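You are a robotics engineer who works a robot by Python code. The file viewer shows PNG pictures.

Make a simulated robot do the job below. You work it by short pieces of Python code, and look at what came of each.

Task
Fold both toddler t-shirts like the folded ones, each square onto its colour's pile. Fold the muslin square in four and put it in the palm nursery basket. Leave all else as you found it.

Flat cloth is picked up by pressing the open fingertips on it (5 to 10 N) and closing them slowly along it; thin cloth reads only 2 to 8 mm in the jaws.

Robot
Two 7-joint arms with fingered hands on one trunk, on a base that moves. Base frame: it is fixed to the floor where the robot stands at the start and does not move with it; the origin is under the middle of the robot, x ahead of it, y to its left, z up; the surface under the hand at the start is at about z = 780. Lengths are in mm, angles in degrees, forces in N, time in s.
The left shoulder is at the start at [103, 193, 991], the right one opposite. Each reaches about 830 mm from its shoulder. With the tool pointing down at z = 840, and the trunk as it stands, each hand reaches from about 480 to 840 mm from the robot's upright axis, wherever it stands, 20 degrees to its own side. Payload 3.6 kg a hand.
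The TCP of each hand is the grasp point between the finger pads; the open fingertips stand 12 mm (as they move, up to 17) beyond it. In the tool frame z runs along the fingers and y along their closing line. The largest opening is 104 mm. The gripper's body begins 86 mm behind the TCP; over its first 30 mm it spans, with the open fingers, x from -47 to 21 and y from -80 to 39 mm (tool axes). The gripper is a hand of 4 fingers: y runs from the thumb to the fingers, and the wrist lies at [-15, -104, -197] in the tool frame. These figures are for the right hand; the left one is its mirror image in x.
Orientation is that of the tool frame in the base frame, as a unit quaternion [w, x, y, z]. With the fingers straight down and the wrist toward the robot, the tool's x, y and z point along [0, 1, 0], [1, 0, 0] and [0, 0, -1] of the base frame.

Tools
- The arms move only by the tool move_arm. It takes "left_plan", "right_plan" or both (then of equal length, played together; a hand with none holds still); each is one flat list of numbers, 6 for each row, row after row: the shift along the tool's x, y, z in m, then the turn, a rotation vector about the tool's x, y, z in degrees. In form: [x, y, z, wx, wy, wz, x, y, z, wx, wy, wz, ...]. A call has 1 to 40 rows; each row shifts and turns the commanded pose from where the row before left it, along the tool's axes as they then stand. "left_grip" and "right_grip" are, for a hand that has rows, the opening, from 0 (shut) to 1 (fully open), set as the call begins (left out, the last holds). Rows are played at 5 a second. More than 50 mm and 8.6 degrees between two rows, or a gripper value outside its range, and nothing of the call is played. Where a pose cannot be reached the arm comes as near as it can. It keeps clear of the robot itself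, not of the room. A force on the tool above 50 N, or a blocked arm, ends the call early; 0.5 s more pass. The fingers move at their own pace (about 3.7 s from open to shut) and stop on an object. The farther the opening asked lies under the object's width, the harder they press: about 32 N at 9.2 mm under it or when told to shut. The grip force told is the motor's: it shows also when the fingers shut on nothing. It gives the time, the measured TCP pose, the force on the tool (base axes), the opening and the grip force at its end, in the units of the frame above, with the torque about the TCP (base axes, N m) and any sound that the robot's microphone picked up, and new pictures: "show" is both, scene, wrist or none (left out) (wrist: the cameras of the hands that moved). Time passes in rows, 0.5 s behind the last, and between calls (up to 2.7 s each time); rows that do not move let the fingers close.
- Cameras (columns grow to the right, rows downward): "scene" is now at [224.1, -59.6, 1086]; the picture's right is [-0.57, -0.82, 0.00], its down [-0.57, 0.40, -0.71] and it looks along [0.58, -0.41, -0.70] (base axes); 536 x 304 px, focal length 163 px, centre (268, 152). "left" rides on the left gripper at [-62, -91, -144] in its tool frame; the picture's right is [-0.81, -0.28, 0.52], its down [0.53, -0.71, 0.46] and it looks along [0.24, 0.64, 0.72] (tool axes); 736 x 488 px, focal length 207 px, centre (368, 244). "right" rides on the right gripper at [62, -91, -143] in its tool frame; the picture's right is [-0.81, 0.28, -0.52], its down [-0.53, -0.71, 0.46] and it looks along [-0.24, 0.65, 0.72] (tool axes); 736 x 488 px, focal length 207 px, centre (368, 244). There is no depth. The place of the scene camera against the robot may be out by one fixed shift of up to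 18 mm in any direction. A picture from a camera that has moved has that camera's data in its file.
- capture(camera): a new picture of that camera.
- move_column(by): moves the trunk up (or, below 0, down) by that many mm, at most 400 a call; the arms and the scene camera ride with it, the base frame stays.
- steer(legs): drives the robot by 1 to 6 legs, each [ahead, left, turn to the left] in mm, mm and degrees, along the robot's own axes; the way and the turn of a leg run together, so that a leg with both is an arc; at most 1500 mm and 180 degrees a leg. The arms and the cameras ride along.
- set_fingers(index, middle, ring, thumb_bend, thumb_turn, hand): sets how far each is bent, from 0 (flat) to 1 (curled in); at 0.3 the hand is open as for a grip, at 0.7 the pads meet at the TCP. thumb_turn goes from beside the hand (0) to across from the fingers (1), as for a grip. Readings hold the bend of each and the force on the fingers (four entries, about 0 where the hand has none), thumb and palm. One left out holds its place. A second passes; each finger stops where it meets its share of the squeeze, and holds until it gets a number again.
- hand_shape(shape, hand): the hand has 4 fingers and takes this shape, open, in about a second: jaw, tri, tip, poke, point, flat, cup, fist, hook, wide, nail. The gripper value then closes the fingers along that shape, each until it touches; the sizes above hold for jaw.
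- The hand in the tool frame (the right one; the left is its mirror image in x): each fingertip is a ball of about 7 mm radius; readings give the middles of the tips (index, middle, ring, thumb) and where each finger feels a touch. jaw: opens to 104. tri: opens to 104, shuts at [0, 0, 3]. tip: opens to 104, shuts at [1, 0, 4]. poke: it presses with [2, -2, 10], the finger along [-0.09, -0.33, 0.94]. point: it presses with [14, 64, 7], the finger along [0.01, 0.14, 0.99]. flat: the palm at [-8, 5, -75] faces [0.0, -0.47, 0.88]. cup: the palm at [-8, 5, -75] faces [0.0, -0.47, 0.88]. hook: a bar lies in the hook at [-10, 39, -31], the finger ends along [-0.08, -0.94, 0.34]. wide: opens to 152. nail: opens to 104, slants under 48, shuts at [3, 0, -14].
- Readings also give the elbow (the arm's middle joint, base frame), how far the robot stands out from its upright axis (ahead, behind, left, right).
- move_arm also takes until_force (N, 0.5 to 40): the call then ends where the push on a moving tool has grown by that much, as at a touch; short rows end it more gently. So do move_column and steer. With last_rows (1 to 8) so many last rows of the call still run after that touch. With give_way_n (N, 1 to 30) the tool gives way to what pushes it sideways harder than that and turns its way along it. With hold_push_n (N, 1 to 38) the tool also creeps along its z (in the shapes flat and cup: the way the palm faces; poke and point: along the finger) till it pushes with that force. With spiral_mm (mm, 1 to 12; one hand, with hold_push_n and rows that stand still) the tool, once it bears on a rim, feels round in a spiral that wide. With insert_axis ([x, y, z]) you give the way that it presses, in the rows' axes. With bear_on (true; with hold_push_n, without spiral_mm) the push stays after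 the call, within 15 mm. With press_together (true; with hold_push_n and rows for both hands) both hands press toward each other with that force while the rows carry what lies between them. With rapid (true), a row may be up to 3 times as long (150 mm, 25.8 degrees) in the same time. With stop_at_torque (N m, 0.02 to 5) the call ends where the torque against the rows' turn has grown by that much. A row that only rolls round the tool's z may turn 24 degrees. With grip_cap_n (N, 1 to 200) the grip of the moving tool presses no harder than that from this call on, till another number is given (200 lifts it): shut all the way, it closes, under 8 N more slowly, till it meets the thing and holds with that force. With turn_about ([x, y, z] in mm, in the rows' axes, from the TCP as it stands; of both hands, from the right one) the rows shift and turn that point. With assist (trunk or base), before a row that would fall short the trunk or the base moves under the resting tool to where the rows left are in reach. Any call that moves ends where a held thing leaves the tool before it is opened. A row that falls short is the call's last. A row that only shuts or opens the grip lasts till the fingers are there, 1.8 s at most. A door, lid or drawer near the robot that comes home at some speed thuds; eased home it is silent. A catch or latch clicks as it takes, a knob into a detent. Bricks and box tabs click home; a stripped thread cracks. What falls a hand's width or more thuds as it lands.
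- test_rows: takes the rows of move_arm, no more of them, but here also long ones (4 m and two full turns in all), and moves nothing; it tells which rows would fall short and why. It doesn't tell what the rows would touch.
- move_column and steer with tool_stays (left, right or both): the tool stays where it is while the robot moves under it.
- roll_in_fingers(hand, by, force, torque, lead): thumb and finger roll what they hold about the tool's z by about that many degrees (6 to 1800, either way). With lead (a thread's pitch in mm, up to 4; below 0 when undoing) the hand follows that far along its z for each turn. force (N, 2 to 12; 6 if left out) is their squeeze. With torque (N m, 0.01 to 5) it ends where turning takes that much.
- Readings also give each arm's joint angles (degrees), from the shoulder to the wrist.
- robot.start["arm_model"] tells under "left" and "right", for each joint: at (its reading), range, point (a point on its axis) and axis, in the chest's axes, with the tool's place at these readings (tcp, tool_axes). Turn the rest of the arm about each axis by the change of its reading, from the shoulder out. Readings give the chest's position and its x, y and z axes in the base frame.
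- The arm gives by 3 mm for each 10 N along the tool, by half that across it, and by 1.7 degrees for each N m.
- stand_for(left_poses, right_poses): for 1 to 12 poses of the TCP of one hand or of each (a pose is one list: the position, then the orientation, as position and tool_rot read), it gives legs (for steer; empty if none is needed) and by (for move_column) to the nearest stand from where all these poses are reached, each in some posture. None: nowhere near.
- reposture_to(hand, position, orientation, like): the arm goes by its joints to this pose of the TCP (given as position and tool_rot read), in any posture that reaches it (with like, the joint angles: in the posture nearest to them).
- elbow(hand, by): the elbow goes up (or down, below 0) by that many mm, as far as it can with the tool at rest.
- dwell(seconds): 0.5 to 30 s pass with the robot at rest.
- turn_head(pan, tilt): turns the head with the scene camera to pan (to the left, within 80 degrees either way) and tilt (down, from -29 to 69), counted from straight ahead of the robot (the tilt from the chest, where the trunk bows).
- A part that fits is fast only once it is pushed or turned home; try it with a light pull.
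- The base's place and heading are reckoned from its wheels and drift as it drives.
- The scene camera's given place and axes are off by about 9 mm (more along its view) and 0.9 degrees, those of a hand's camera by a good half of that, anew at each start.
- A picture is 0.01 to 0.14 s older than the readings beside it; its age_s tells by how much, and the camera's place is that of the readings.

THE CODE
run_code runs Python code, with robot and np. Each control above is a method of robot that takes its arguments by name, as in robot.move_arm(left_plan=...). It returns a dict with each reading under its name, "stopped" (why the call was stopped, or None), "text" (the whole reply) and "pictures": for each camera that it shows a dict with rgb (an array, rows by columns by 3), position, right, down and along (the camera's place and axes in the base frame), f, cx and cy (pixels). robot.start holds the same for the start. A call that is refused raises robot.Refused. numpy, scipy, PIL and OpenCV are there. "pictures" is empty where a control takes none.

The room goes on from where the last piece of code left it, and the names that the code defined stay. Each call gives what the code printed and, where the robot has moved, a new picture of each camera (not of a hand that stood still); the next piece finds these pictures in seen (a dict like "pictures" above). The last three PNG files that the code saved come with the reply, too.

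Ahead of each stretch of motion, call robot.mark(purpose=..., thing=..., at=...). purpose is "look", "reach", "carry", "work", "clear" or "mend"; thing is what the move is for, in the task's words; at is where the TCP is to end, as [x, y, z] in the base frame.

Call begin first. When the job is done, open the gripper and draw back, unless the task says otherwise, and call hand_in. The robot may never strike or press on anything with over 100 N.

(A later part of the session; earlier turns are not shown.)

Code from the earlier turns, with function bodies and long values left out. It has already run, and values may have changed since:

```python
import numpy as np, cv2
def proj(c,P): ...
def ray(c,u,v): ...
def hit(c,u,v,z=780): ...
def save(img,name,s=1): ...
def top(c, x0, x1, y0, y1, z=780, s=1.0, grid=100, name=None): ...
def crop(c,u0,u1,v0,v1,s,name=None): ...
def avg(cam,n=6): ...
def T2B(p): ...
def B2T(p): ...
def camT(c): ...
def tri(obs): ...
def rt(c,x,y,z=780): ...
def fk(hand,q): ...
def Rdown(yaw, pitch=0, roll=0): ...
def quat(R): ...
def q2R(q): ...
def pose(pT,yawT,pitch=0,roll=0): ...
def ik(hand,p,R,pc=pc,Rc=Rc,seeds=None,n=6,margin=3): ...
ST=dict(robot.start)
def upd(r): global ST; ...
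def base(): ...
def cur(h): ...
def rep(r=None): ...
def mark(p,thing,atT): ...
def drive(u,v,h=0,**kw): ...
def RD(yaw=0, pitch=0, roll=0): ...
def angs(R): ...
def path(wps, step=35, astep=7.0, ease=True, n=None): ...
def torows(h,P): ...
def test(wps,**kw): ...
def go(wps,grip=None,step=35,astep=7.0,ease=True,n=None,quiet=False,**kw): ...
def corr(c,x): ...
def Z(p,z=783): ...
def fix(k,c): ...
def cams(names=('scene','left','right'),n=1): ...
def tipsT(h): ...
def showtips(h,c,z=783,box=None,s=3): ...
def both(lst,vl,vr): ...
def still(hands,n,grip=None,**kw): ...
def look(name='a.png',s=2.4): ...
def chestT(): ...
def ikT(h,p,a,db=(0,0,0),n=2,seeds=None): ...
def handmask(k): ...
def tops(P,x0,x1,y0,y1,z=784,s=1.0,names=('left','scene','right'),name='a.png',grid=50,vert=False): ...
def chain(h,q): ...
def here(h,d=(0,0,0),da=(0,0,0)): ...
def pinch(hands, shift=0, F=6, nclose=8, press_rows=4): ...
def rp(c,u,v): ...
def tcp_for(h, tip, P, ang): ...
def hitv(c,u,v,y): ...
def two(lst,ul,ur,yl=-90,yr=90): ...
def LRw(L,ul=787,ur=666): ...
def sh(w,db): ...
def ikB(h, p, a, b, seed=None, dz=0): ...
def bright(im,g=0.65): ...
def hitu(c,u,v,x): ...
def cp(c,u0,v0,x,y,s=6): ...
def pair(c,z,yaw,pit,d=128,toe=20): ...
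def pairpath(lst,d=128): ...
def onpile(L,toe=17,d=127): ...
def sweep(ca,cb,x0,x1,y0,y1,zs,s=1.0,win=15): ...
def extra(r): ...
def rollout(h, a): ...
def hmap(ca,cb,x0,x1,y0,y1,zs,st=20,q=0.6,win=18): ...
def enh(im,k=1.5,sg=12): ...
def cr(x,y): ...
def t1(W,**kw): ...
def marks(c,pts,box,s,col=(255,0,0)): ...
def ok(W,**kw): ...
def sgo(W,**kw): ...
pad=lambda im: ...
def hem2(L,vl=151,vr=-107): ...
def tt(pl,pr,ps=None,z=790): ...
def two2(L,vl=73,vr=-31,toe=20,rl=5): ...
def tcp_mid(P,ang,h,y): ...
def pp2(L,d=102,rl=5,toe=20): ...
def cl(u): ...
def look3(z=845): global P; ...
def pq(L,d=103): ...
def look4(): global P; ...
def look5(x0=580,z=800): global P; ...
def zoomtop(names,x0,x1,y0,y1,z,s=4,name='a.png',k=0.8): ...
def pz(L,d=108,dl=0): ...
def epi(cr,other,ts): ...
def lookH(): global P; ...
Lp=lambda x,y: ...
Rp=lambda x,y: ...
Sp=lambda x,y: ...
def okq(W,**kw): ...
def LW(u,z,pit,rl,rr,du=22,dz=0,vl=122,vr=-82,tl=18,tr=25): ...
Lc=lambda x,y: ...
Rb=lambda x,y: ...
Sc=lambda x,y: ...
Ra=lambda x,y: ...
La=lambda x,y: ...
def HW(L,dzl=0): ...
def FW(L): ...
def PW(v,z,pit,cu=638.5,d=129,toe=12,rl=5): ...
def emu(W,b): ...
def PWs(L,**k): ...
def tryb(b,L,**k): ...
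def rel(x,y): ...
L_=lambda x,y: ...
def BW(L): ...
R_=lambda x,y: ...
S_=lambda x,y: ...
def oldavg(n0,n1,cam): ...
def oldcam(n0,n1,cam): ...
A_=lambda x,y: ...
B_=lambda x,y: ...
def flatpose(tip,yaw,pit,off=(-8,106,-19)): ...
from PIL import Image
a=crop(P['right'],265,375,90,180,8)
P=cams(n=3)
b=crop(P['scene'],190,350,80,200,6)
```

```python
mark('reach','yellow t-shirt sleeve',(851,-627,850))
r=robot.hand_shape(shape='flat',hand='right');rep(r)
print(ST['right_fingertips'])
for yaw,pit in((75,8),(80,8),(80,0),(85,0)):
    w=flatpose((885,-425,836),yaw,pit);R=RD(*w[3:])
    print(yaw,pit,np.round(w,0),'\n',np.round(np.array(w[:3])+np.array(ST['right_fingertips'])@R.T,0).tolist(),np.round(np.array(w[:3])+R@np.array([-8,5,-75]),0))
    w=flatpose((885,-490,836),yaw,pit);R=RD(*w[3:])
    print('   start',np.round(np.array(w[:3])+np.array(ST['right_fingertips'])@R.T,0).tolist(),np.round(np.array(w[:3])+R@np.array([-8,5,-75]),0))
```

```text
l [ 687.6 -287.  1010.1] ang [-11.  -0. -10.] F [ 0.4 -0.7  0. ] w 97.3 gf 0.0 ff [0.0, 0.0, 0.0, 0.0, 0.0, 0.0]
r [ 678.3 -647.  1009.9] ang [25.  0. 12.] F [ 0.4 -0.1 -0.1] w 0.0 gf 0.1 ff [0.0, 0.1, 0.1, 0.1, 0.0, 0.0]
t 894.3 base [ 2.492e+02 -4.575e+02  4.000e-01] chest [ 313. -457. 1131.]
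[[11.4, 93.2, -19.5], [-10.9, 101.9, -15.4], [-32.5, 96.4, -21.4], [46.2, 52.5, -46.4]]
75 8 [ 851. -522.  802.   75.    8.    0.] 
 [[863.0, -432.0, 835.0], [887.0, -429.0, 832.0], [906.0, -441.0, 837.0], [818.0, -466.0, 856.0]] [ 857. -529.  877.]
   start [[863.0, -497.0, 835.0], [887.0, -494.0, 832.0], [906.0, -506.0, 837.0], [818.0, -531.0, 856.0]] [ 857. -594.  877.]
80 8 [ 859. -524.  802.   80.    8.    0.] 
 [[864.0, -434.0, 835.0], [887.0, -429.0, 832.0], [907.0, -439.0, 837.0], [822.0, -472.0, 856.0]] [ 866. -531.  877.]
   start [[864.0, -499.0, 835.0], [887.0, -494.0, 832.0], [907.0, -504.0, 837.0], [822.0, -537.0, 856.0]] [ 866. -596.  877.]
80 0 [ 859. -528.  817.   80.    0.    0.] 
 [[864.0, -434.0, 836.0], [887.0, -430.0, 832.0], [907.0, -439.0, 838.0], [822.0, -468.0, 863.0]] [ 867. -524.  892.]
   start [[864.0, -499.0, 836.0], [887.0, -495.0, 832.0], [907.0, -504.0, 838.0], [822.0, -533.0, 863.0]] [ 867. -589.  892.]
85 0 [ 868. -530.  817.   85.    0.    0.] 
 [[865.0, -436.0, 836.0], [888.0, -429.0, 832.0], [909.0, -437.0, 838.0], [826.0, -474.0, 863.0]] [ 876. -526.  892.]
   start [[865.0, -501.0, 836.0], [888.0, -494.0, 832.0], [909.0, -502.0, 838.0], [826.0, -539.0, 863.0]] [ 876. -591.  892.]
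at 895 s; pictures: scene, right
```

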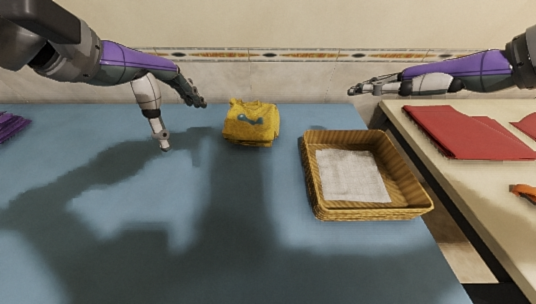

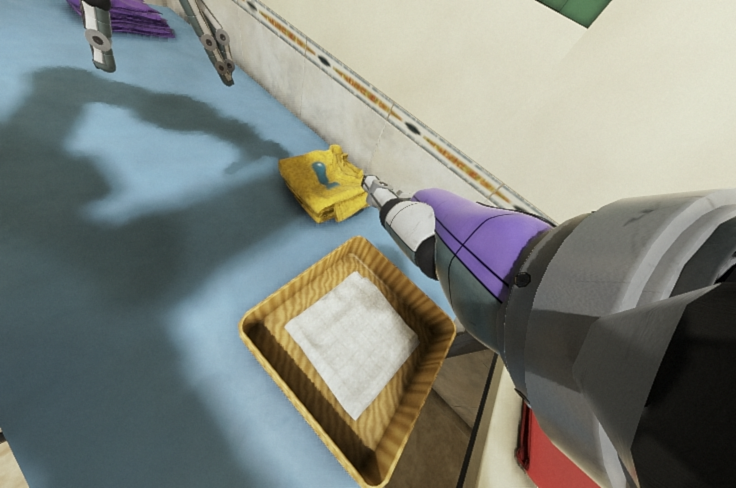

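```python
OFF=(-10.9,101.9,-15.4)
def fp(tip,yaw,pit,roll=0): return list(np.array(tip,float)-RD(yaw,pit,roll)@np.array(OFF))+[yaw,pit,roll]
Wl=[[800,-350,985,-50,-5,-5],[905,-435,925,-80,-10,0]]
Wr=[[775,-645,955,60,2,5],fp((890,-535,890),82,3)]
print(np.round(Wr,0))
W={'left':Wl,'right':Wr}
print(ok(W))
W2={'left':Wl+[[910,-460,835,-80,-12,0],[910,-450,890,-80,15,0]],'right':Wr+[fp((887,-490,835),82,3),fp((887,-415,835),82,3)]}
print(ok(W2))
```

```text
[[ 775. -645.  955.   60.    2.    5.]
 [ 865. -633.  869.   82.    3.    0.]]
True
20 rows: left hand would fall short: row 17, 18, 19 (row 17: joint 4 at its end (1 is at the shoulder); short by 9.0 mm and 5.0 degrees; another posture of the arm reaches the last pose; with assist the robot looks for a place from which the rows are in reach)
False
at 897 s; pictures: scene
```

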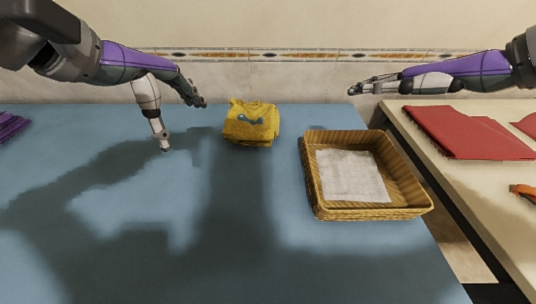

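```python
for yaw,pit,roll in((-80,0,0),(-80,-6,0),(-70,-6,0),(-70,-12,0),(-80,-12,8),(-80,-12,-8),(-75,-10,0),(-65,-12,0)):
    W2={'left':[[800,-350,985,-50,-5,-5],[905,-435,925,yaw,pit,roll],[905,-462,833,yaw,pit,roll],[905,-450,890,yaw,15,roll]]}
    print(yaw,pit,roll,ok(W2), np.round(RD(yaw,pit,roll)@np.array([15,-104,-197]),0))
```

```text
-80 0 0 True [ -3. 105. 197.]
-80 -6 0 True [  0.  84. 207.]
-70 -6 0 True [-14.  83. 207.]
-70 -12 0 True [ -7.  62. 214.]
-80 -12 8 True [-23.  58. 214.]
20 rows: left hand would fall short: row 12, 14 (row 12: the arm is stretched; short by 15.0 mm and 2.0 degrees; another posture of the arm reaches the last pose; with assist the robot looks for a place from which the rows are in reach)
-80 -12 -8 False [ 31.  68. 210.]
-75 -10 0 True [ -3.  70. 212.]
-65 -12 0 True [-12.  61. 214.]
at 901 s; pictures: scene
```

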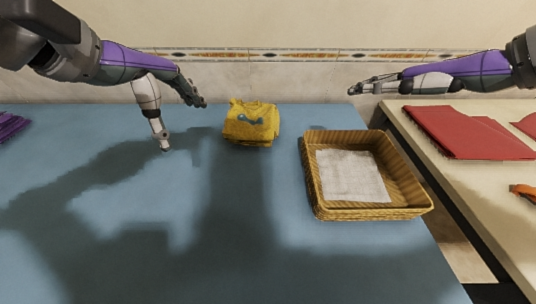

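```python
mark('reach','yellow t-shirt sleeve',(905,-455,905))
Wl=[[800,-350,985,-50,-5,-3],[905,-452,900,-78,-8,3]]
Wr=[[775,-645,955,60,2,5],fp((890,-535,890),82,3)]
r=sgo({'left':Wl,'right':Wr},grip={'left':0.4,'right':None})
P=cams(n=4)
print(np.round(tipsT('left'),0),np.round(tipsT('right'),0))
for k in P: print(k,np.round(P[k]['position'],0),np.round(proj(P[k],[[875,-470,783],[858,-457,837],[990,-460,835],[815,-455,832]])[0],0).tolist())
```

```text
l [ 905.2 -451.7  899.8] ang [-78.  -8.   3.] F [ 0.3 -0.1  0.2] w 41.4 gf 0.1 ff [0.0, 0.0, 0.1, 0.1, 0.0, 0.0]
r [ 864.9 -632.7  869.3] ang [82.  3.  0.] F [ 0.1 -0.1  0.2] w 0.0 gf 0.0 ff [0.0, 0.0, 0.1, 0.0, 0.1, 0.0]
t 905.3 base [ 2.492e+02 -4.575e+02  4.000e-01] chest [ 313. -457. 1133.]
[[ 905. -480.  892.]
 [ 922. -476.  893.]
 [ 939. -474.  898.]
 [ 899. -423.  900.]] [[ 866. -540.  894.]
 [ 890. -531.  895.]
 [ 912. -541.  899.]
 [ 832. -574.  919.]]
scene [ 460. -443. 1206.] [[277.0, 138.0], [274.0, 130.0], [274.0, 106.0], [273.0, 140.0]]
left [ 822. -397. 1052.] [[431.0, 278.0], [436.0, 274.0], [337.0, 306.0], [482.0, 263.0]]
right [ 788. -722. 1007.] [[360.0, 219.0], [370.0, 187.0], [433.0, 229.0], [343.0, 173.0]]
at 905 s; pictures: scene, right, left
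```

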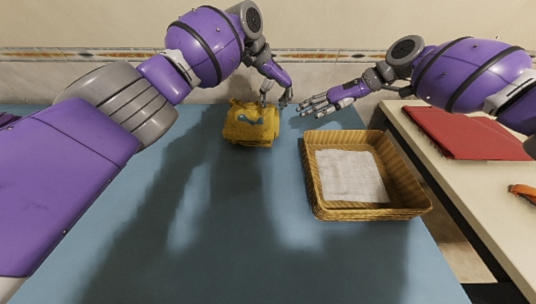

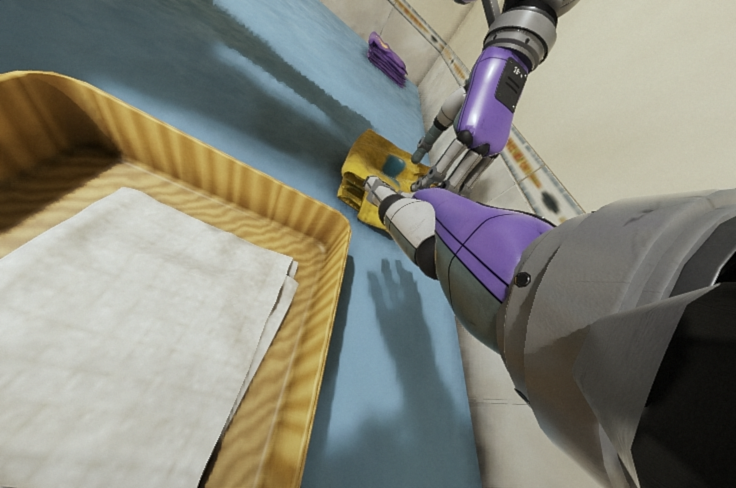

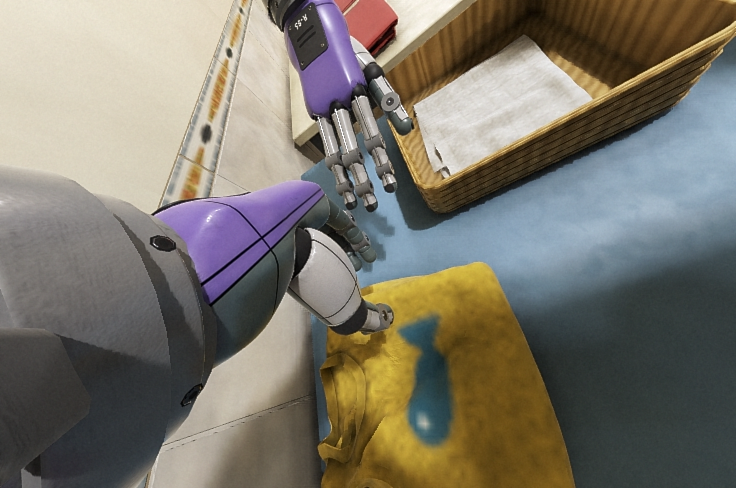

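```python
zoomtop(['left','scene'],780,1040,-520,-260,840,s=3,name='/tmp/a.png')
save(enh(crop(P['right'],325,445,115,245,7),0.8,25),'/tmp/b.png')
save(enh(crop(P['scene'],210,310,85,160,9),0.8,25),'/tmp/c.png')
```

```text
at 905 s; pictures: a.png, b.png, c.png
```

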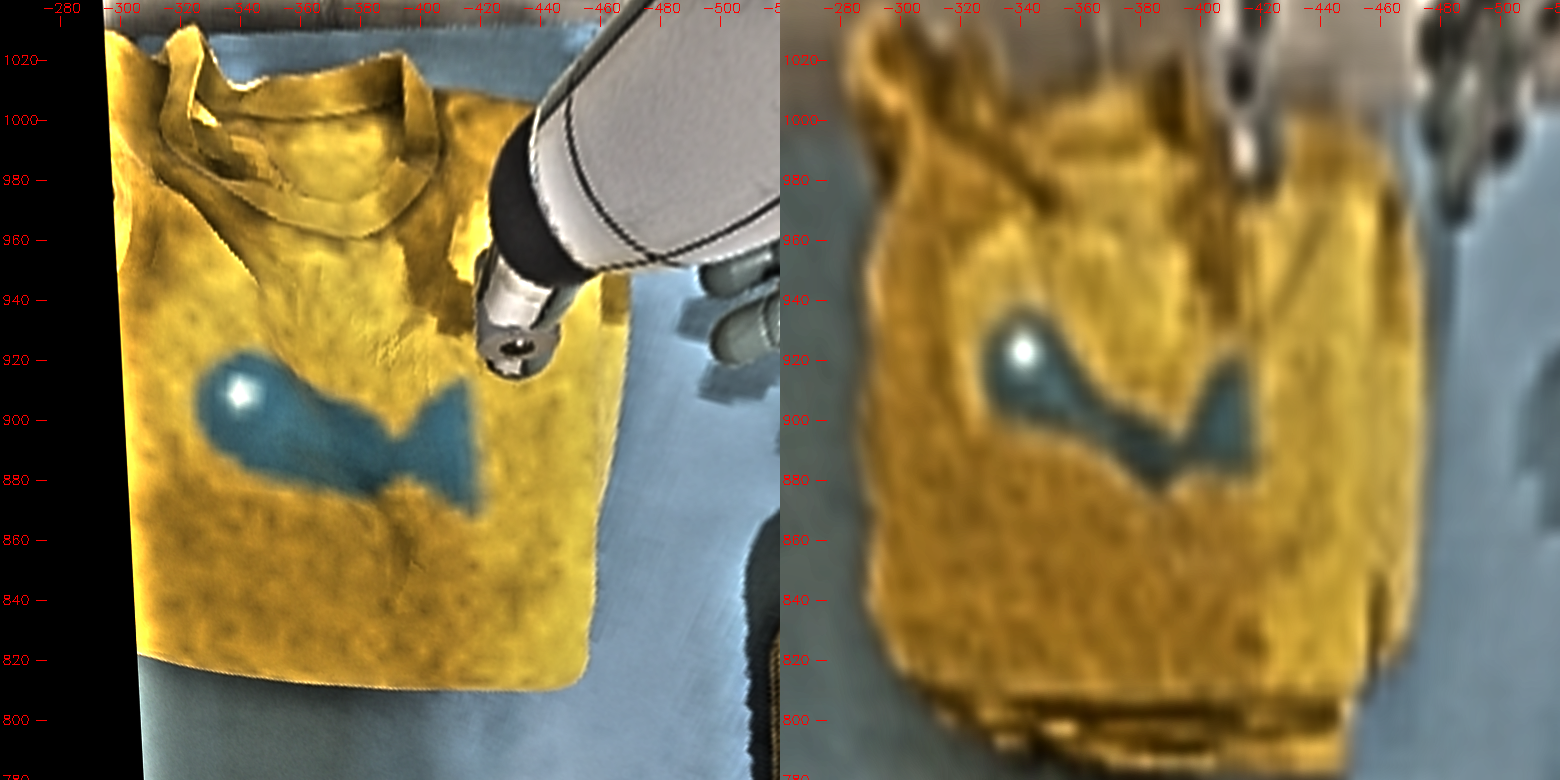

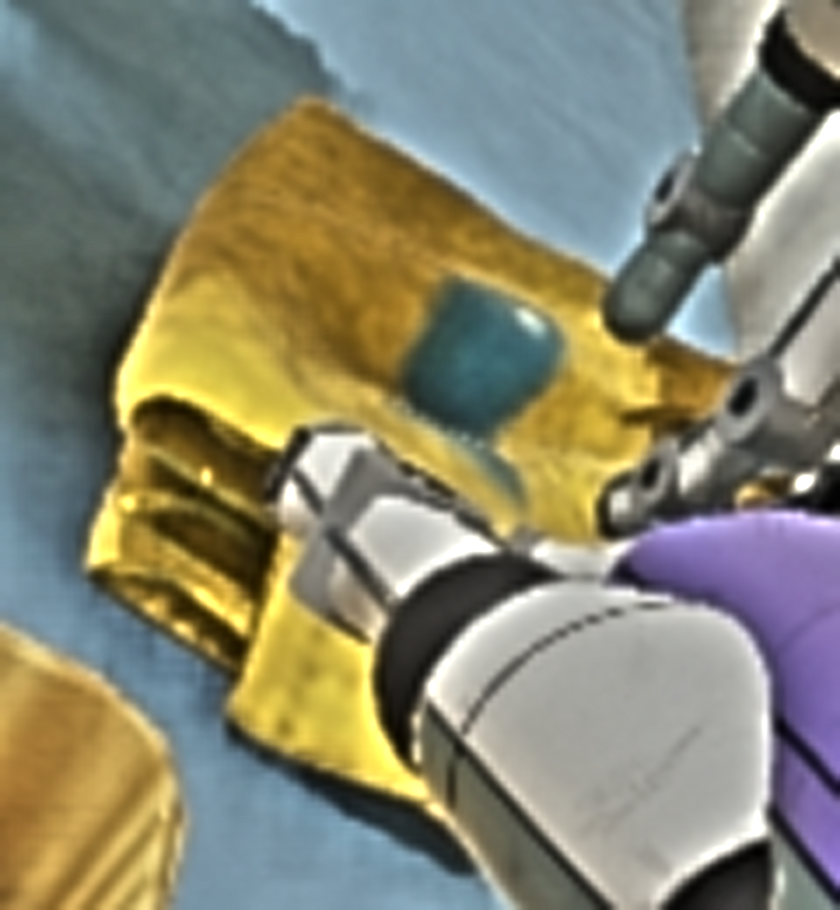

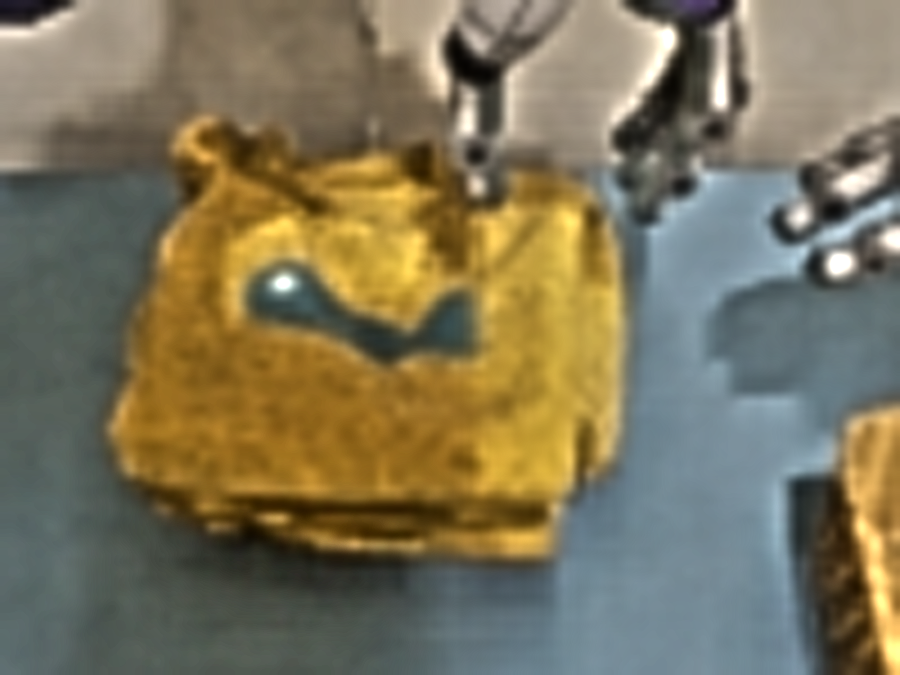

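```python
mark('reach','yellow t-shirt sleeve',(897,-457,840))
r=sgo({'left':[[898,-457,870,-82,-8,3],[897,-457,840,-82,-8,3]]},grip=0.3,step=12,until_force=4)
print(np.round(tipsT('left'),0))
P=cams(n=3)
save(enh(crop(P['right'],325,445,115,245,7),0.8,25),'/tmp/b.png')
save(enh(crop(P['scene'],210,310,85,160,9),0.8,25),'/tmp/c.png')
```

```text
l [ 897.3 -457.5  840.5] ang [-82.  -8.   3.] F [ 0.2 -0.5  0.9] w 29.1 gf 0.0 ff [0.0, 0.0, 0.1, 0.1, 0.0, 0.1]
r [ 865.1 -633.1  869.4] ang [82.  3.  0.] F [ 0.3 -0.2  0.1] w 0.0 gf 0.0 ff [0.1, 0.0, 0.1, 0.0, 0.0, 0.0]
t 908.3 base [ 2.492e+02 -4.575e+02  4.000e-01] chest [ 312. -457. 1133.]
[[ 894. -479.  833.]
 [ 911. -477.  834.]
 [ 928. -476.  839.]
 [ 894. -434.  840.]]
at 908 s; pictures: scene, left, b.png, c.png
```

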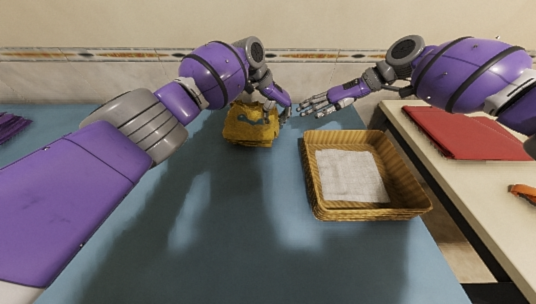

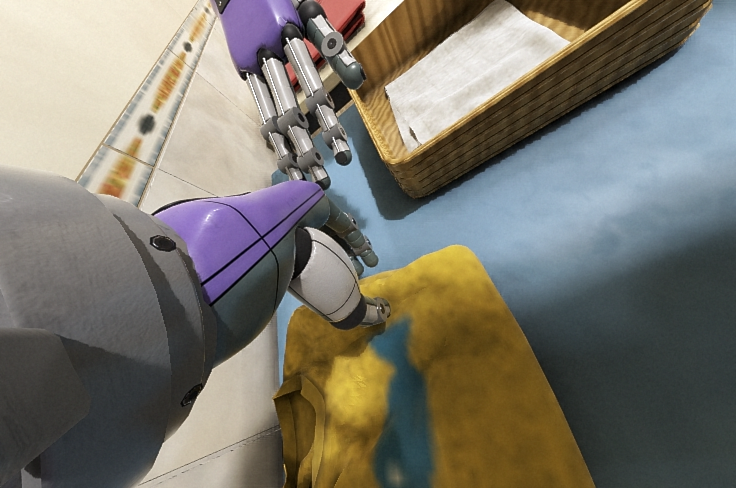

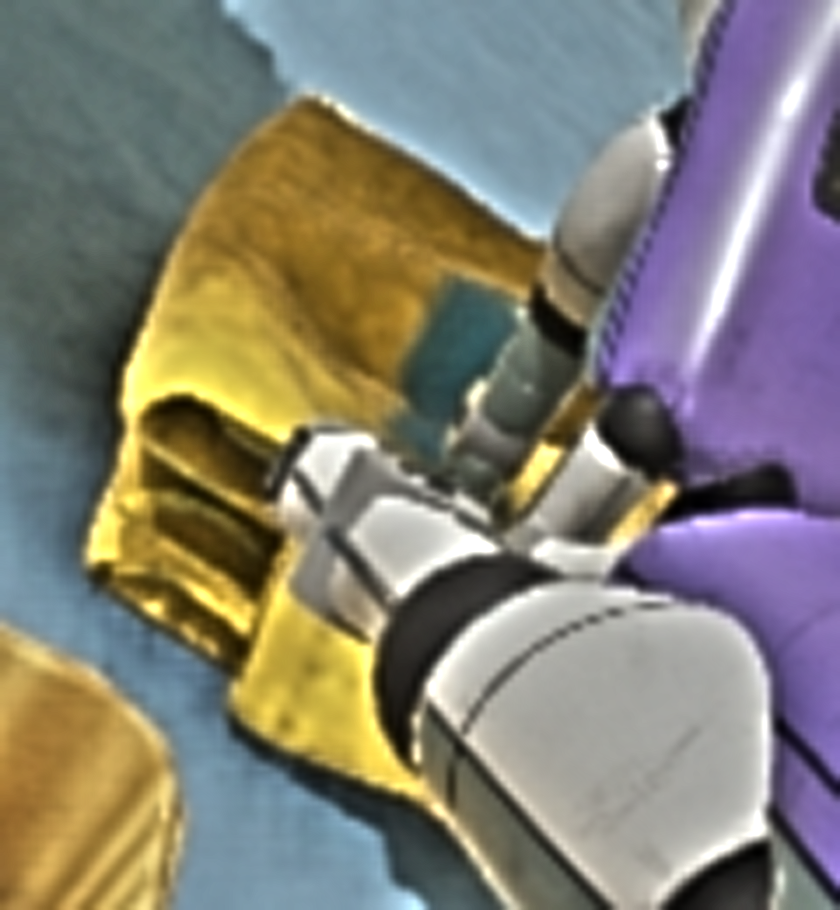

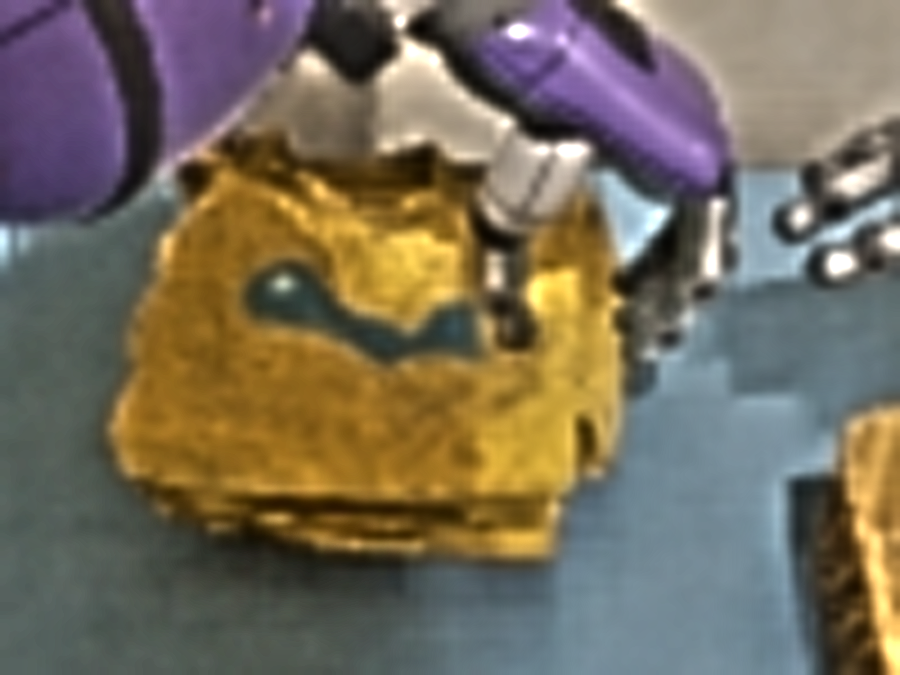

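```python
mark('work','yellow t-shirt sleeve',(897,-445,865))
r=go({'left':[[897,-454,836,-82,-8,3]]},grip=0.0,n=3)
r=still(['left'],4)
print(np.round(tipsT('left'),0))
r=sgo({'left':[[897,-446,863,-82,-6,3]]},step=8)
P=cams(n=3)
save(enh(crop(P['right'],325,445,115,245,7),0.8,25),'/tmp/b.png')
save(enh(crop(P['scene'],210,310,85,160,9),0.8,25),'/tmp/c.png')
```

```text
l [ 896.8 -453.6  838.2] ang [-82.  -8.   3.] F [-0.1  1.2  4.2] w 0.8 gf 0.0 ff [0.0, 0.0, 0.0, 0.0, 0.0, 0.0]
r [ 864.9 -633.   869.6] ang [82.  3.  0.] F [-0.1 -0.2  0.3] w 0.0 gf 0.0 ff [0.1, 0.1, 0.0, 0.0, 0.0, 0.0]
t 909.6 base [ 2.492e+02 -4.575e+02  4.000e-01] chest [ 312. -457. 1133.]
l [ 896.8 -454.2  837.8] ang [-82.  -8.   3.] F [0.5 0.5 3. ] w 0.0 gf 31.9 ff [0.0, 0.0, 0.1, 0.0, 0.0, 0.1]
r [ 865.  -633.1  869.5] ang [82.  3.  0.] F [ 0.1 -0.   0.3] w 0.0 gf 0.0 ff [0.1, 0.0, 0.0, 0.1, 0.0, 0.0]
t 910.8 base [ 2.492e+02 -4.575e+02  4.000e-01] chest [ 312. -457. 1133.]
[[ 891. -458.  833.]
 [ 907. -455.  834.]
 [ 925. -450.  839.]
 [ 895. -446.  835.]]
l [ 896.7 -445.7  861.2] ang [-82.  -6.   3.] F [ 0.7 -0.3 -0.3] w 0.0 gf 32.5 ff [0.0, 0.0, 0.0, 0.0, 0.0, 0.1]
r [ 865.3 -633.2  869.5] ang [82.  3.  0.] F [ 0.  -0.2  0.3] w 0.0 gf 0.0 ff [0.0, 0.0, 0.1, 0.1, 0.0, 0.0]
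t 912.5 base [ 2.492e+02 -4.575e+02  4.000e-01] chest [ 313. -457. 1131.]
at 912 s; pictures: scene, left, b.png, c.png
```

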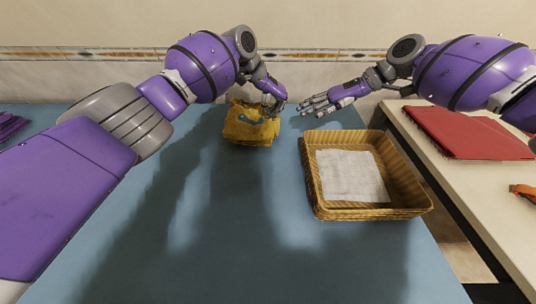

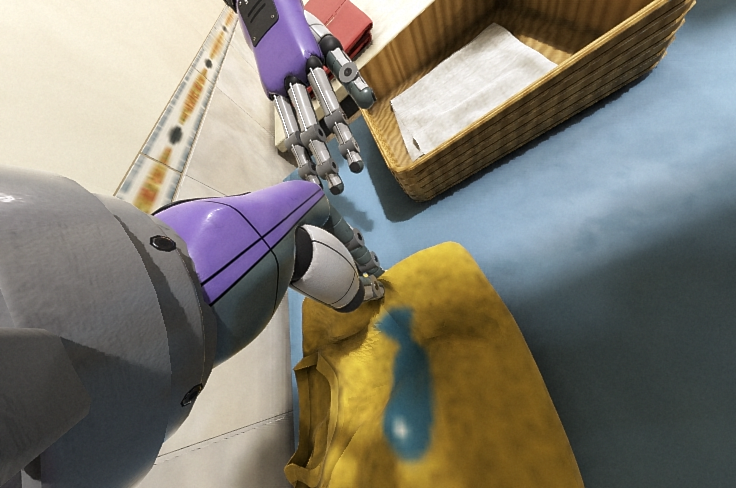

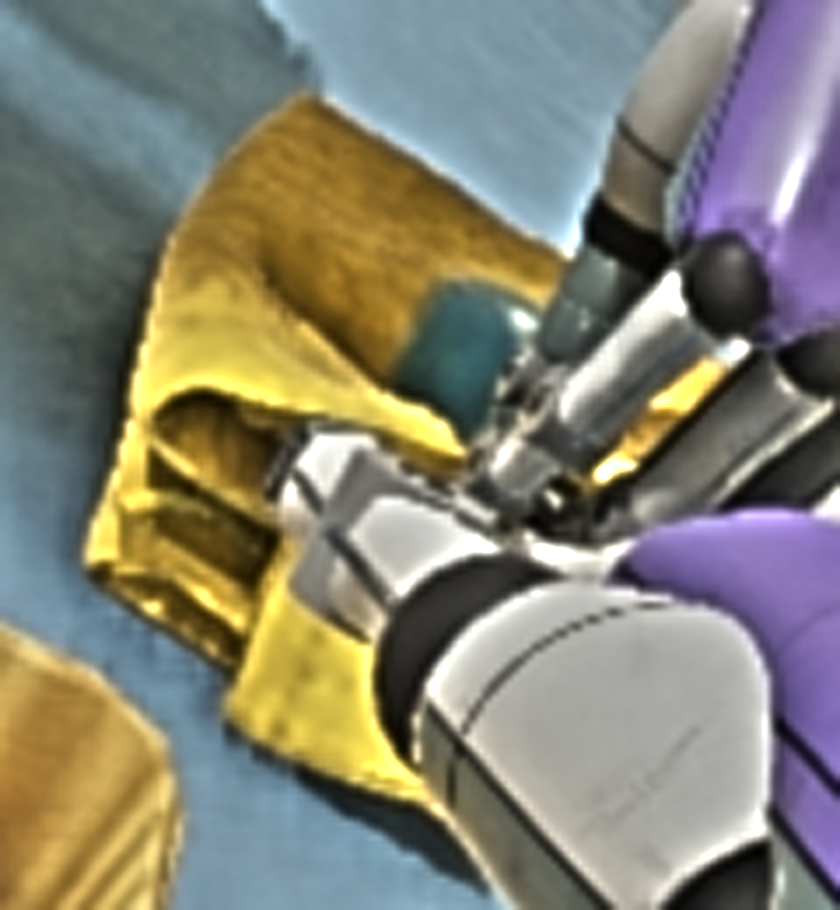

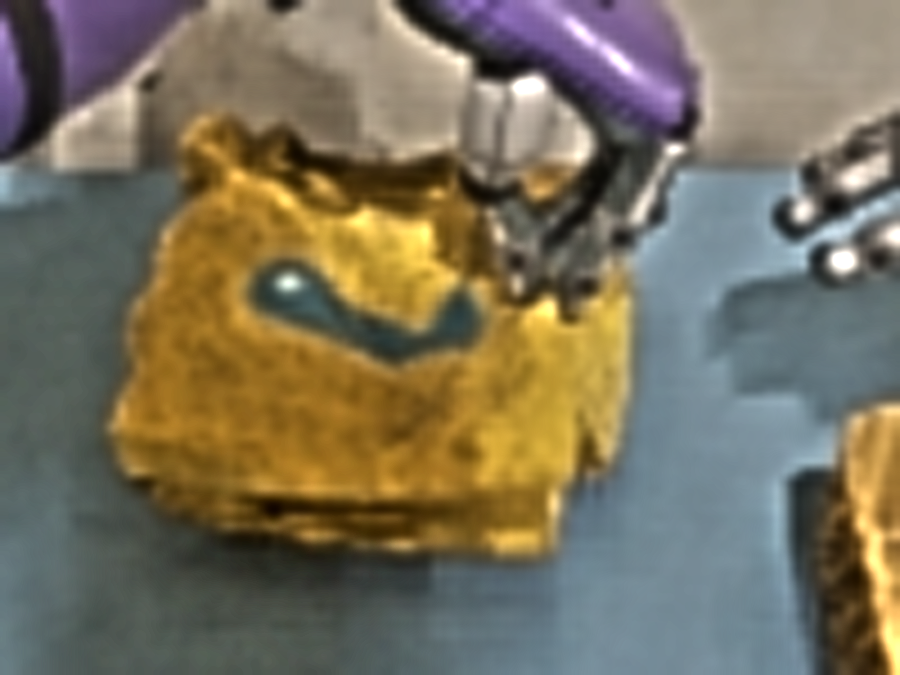

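```python
mark('work','yellow t-shirt sleeve',(897,-428,888))
r=sgo({'left':[[897,-428,888,-82,8,3]],'right':[fp((888,-492,862),82,8)]},step=8)
print(np.round(tipsT('right'),0))
P=cams(n=3)
save(enh(crop(P['right'],315,445,105,245,7),0.8,25),'/tmp/b.png')
save(enh(crop(P['scene'],210,310,85,160,9),0.8,25),'/tmp/c.png')
```

```text
l [ 897.4 -428.2  888.1] ang [-82.   8.   3.] F [ 0.5 -0.7 -0.1] w 0.0 gf 32.1 ff [0.1, 0.0, 0.0, 0.0, 0.1, 0.1]
r [ 863.5 -588.7  832.4] ang [82.  8. -0.] F [ 0.1 -0.3 -0.1] w 0.0 gf 0.0 ff [0.1, 0.0, 0.0, 0.0, 0.0, 0.0]
t 914.9 base [ 2.492e+02 -4.575e+02  4.000e-01] chest [ 313. -457. 1131.]
[[ 865. -498.  866.]
 [ 888. -490.  867.]
 [ 909. -500.  870.]
 [ 830. -534.  887.]]
at 915 s; pictures: scene, right, left, b.png, c.png
```

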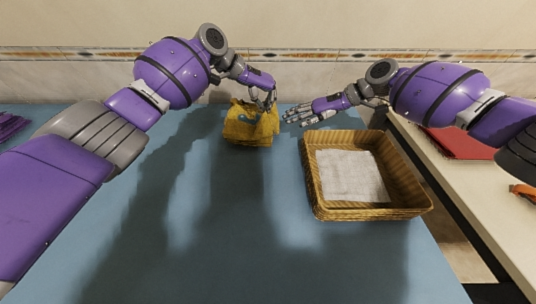

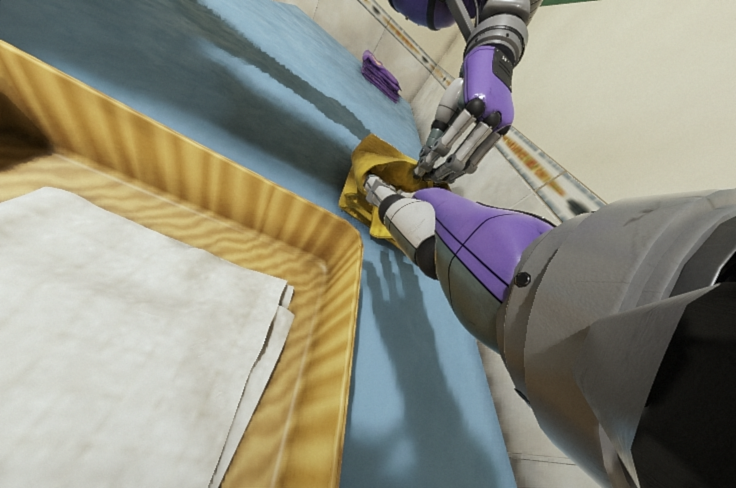

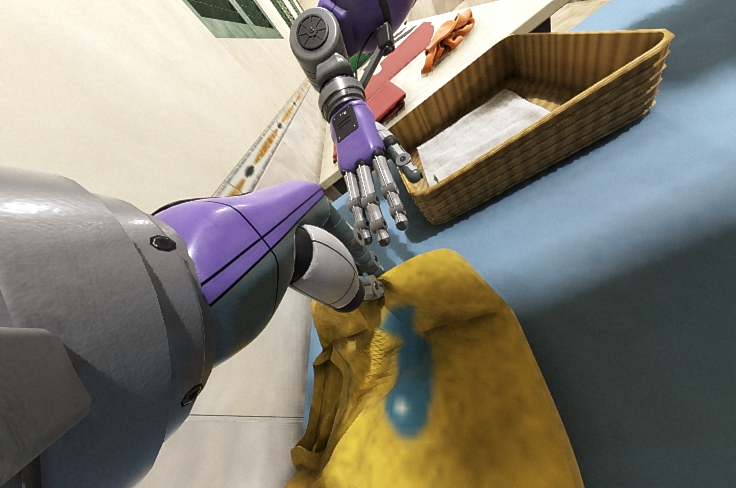

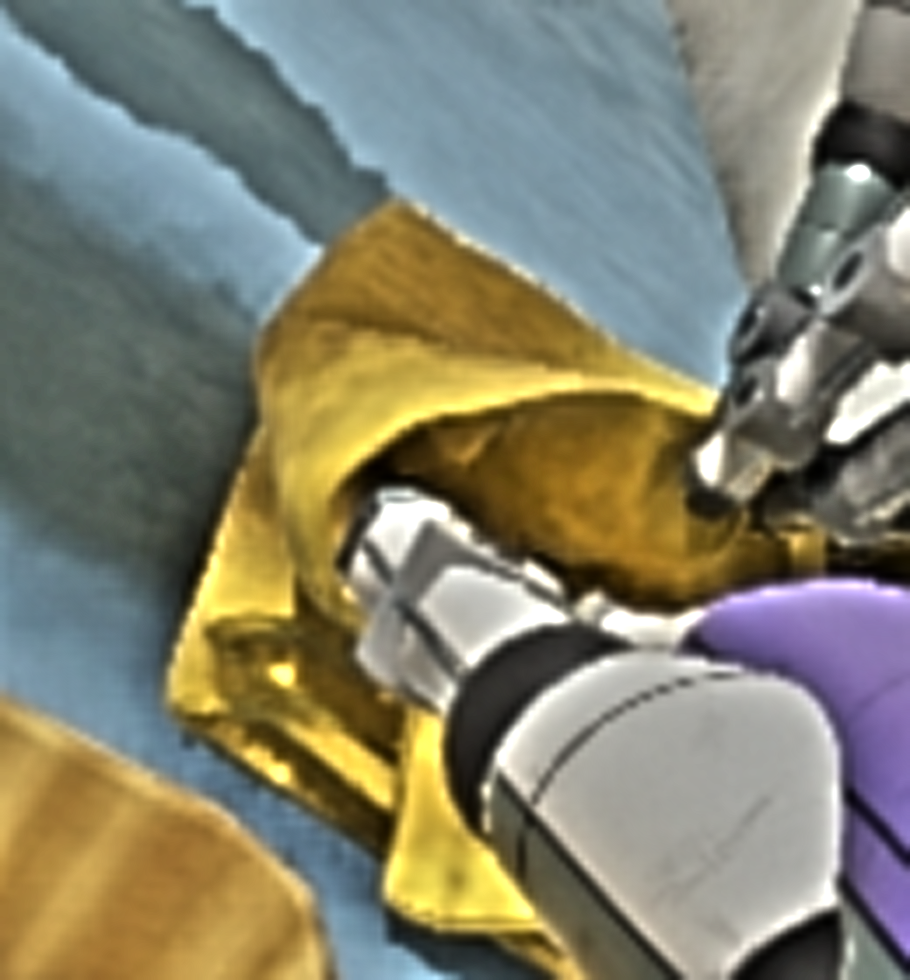

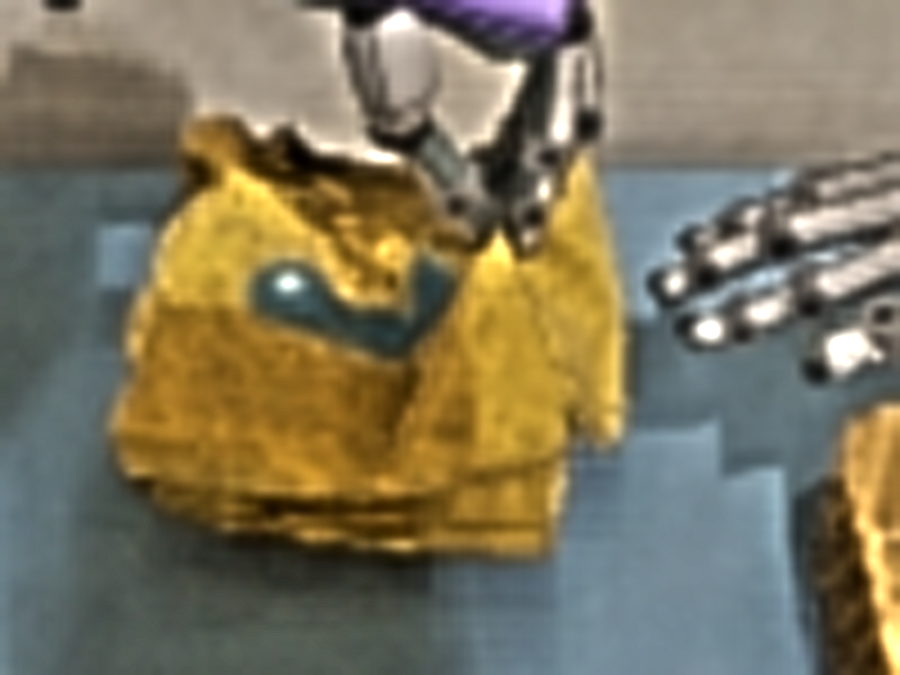

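```python
A=[82,6,0]
mark('work','yellow t-shirt sleeve',tcp_for('right',1,(884,-444,831),A)[:3])
r=sgo({'right':[tcp_for('right',1,(885,-458,857),A),tcp_for('right',1,(884,-446,846),A),tcp_for('right',1,(884,-444,831),A)]},step=8,until_force=1.8)
print(np.round(tipsT('right'),0))
P=cams(n=3)
save(enh(crop(P['right'],305,445,105,255,7),0.8,25),'/tmp/b.png')
save(enh(crop(P['scene'],210,340,85,160,8),0.8,25),'/tmp/c.png')
```

```text
STOPPED: stopped in row 10 (right hand): the force on the tool changed by as much as was asked; the commanded pose now lies on the row's line, as far along as the tool got
l [ 897.2 -428.3  888.1] ang [-82.   8.   3.] F [ 0.5 -0.6 -0.1] w 0.0 gf 32.1 ff [0.1, 0.0, 0.0, 0.0, 0.0, 0.1]
r [ 858.6 -543.9  800.9] ang [82.  6. -0.] F [ 0.4 -0.3  1.6] w 0.0 gf 0.1 ff [0.1, 0.1, 0.1, 0.0, 0.0, 0.0]
t 918.5 base [ 2.492e+02 -4.575e+02  4.000e-01] chest [ 313. -457. 1131.]
[[ 861. -453.  832.]
 [ 884. -442.  833.]
 [ 905. -454.  835.]
 [ 826. -488.  854.]]
at 919 s; pictures: scene, right, b.png, c.png
```

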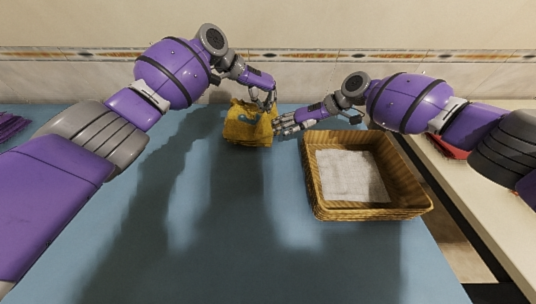

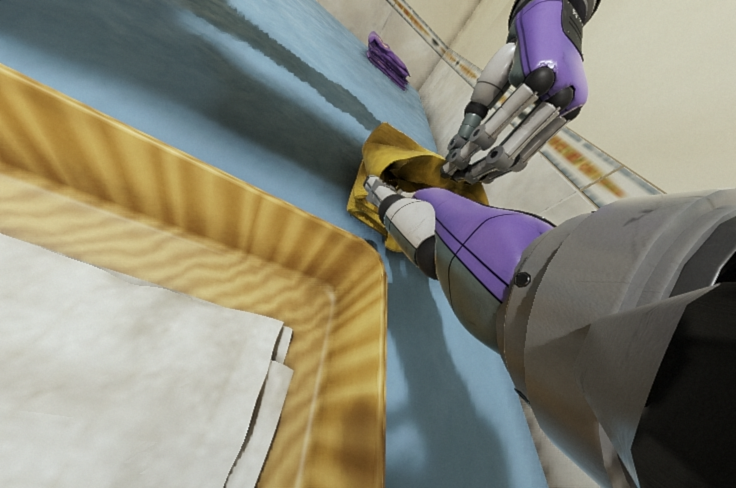

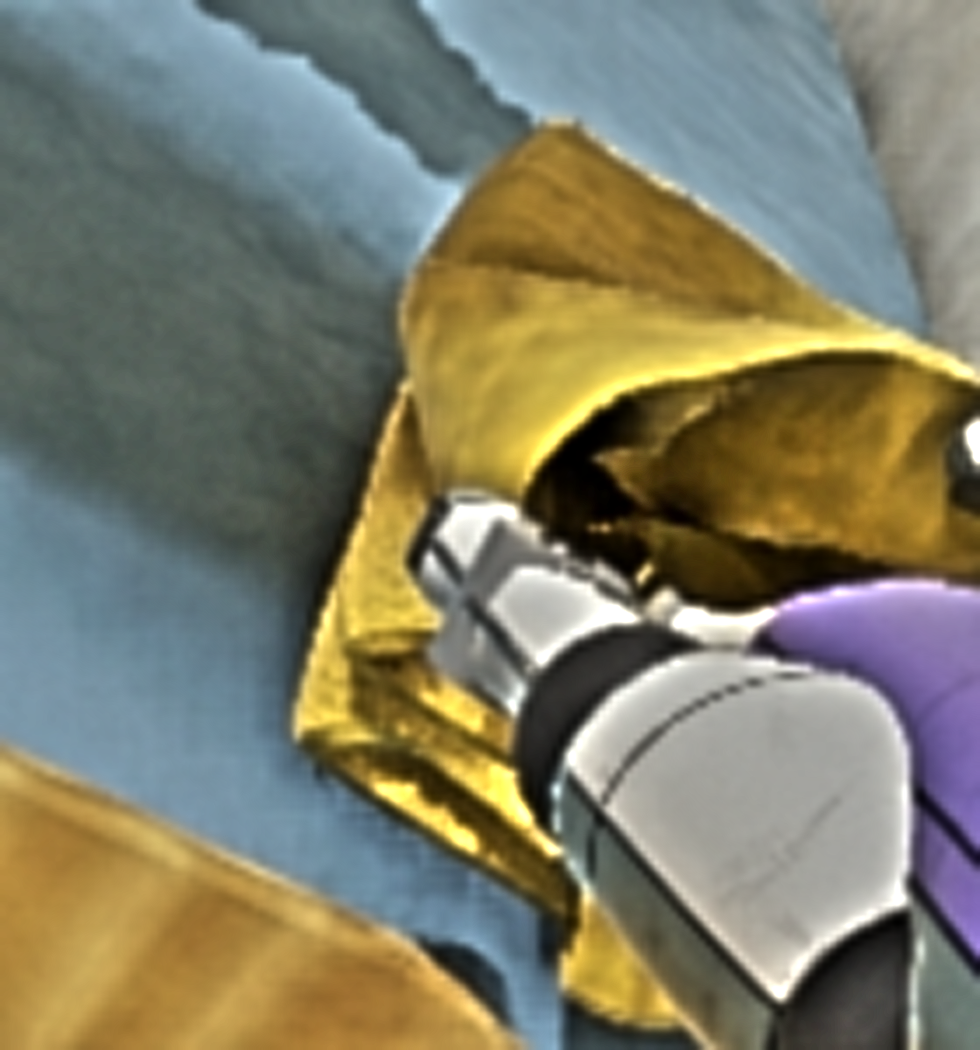

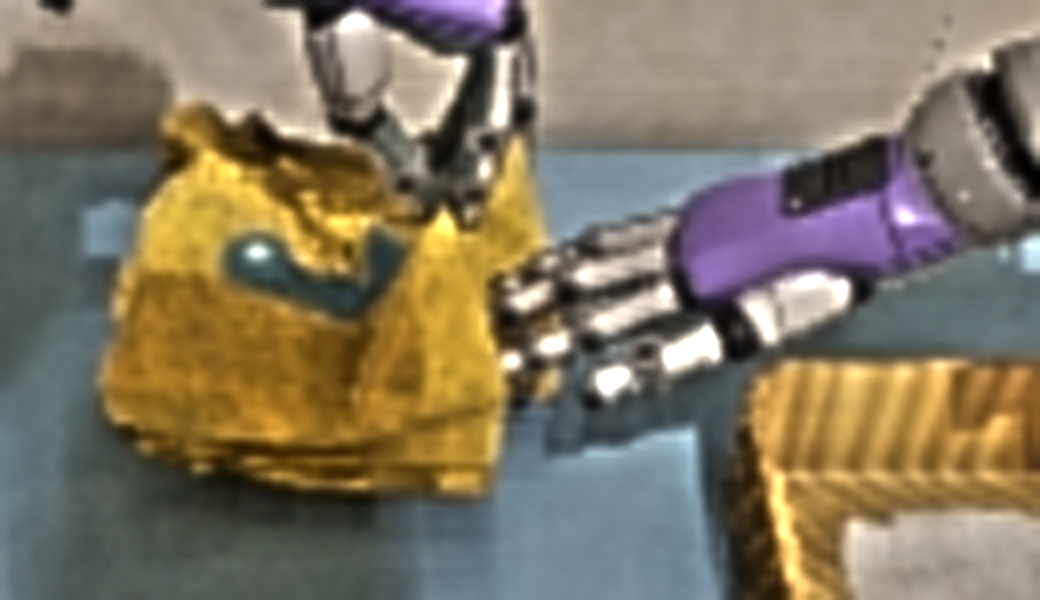

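```python
mark('work','yellow t-shirt sleeve',tcp_for('right',1,(888,-410,833),A)[:3])
r=sgo({'right':[tcp_for('right',1,(887,-412,833),A)]},step=6)
print(np.round(tipsT('right'),0))
P=cams(n=3)
save(enh(crop(P['right'],305,465,105,275,6),0.8,25),'/tmp/b.png')
save(enh(crop(P['scene'],210,340,85,160,8),0.8,25),'/tmp/c.png')
```

```text
l [ 897.1 -428.5  888.1] ang [-82.   8.   3.] F [ 0.5 -0.5  0. ] w 0.0 gf 32.1 ff [0.0, 0.0, 0.1, 0.0, 0.0, 0.0]
r [ 862.7 -513.4  800.6] ang [82.  6. -0.] F [ 0.1 -1.4  1.9] w 0.0 gf 0.0 ff [0.1, 0.0, 0.0, 0.0, 0.0, 0.0]
t 920.6 base [ 2.492e+02 -4.575e+02  4.000e-01] chest [ 313. -458. 1131.]
[[ 863. -423.  831.]
 [ 887. -411.  832.]
 [ 908. -424.  835.]
 [ 829. -458.  853.]]
at 921 s; pictures: scene, right, b.png, c.png
```

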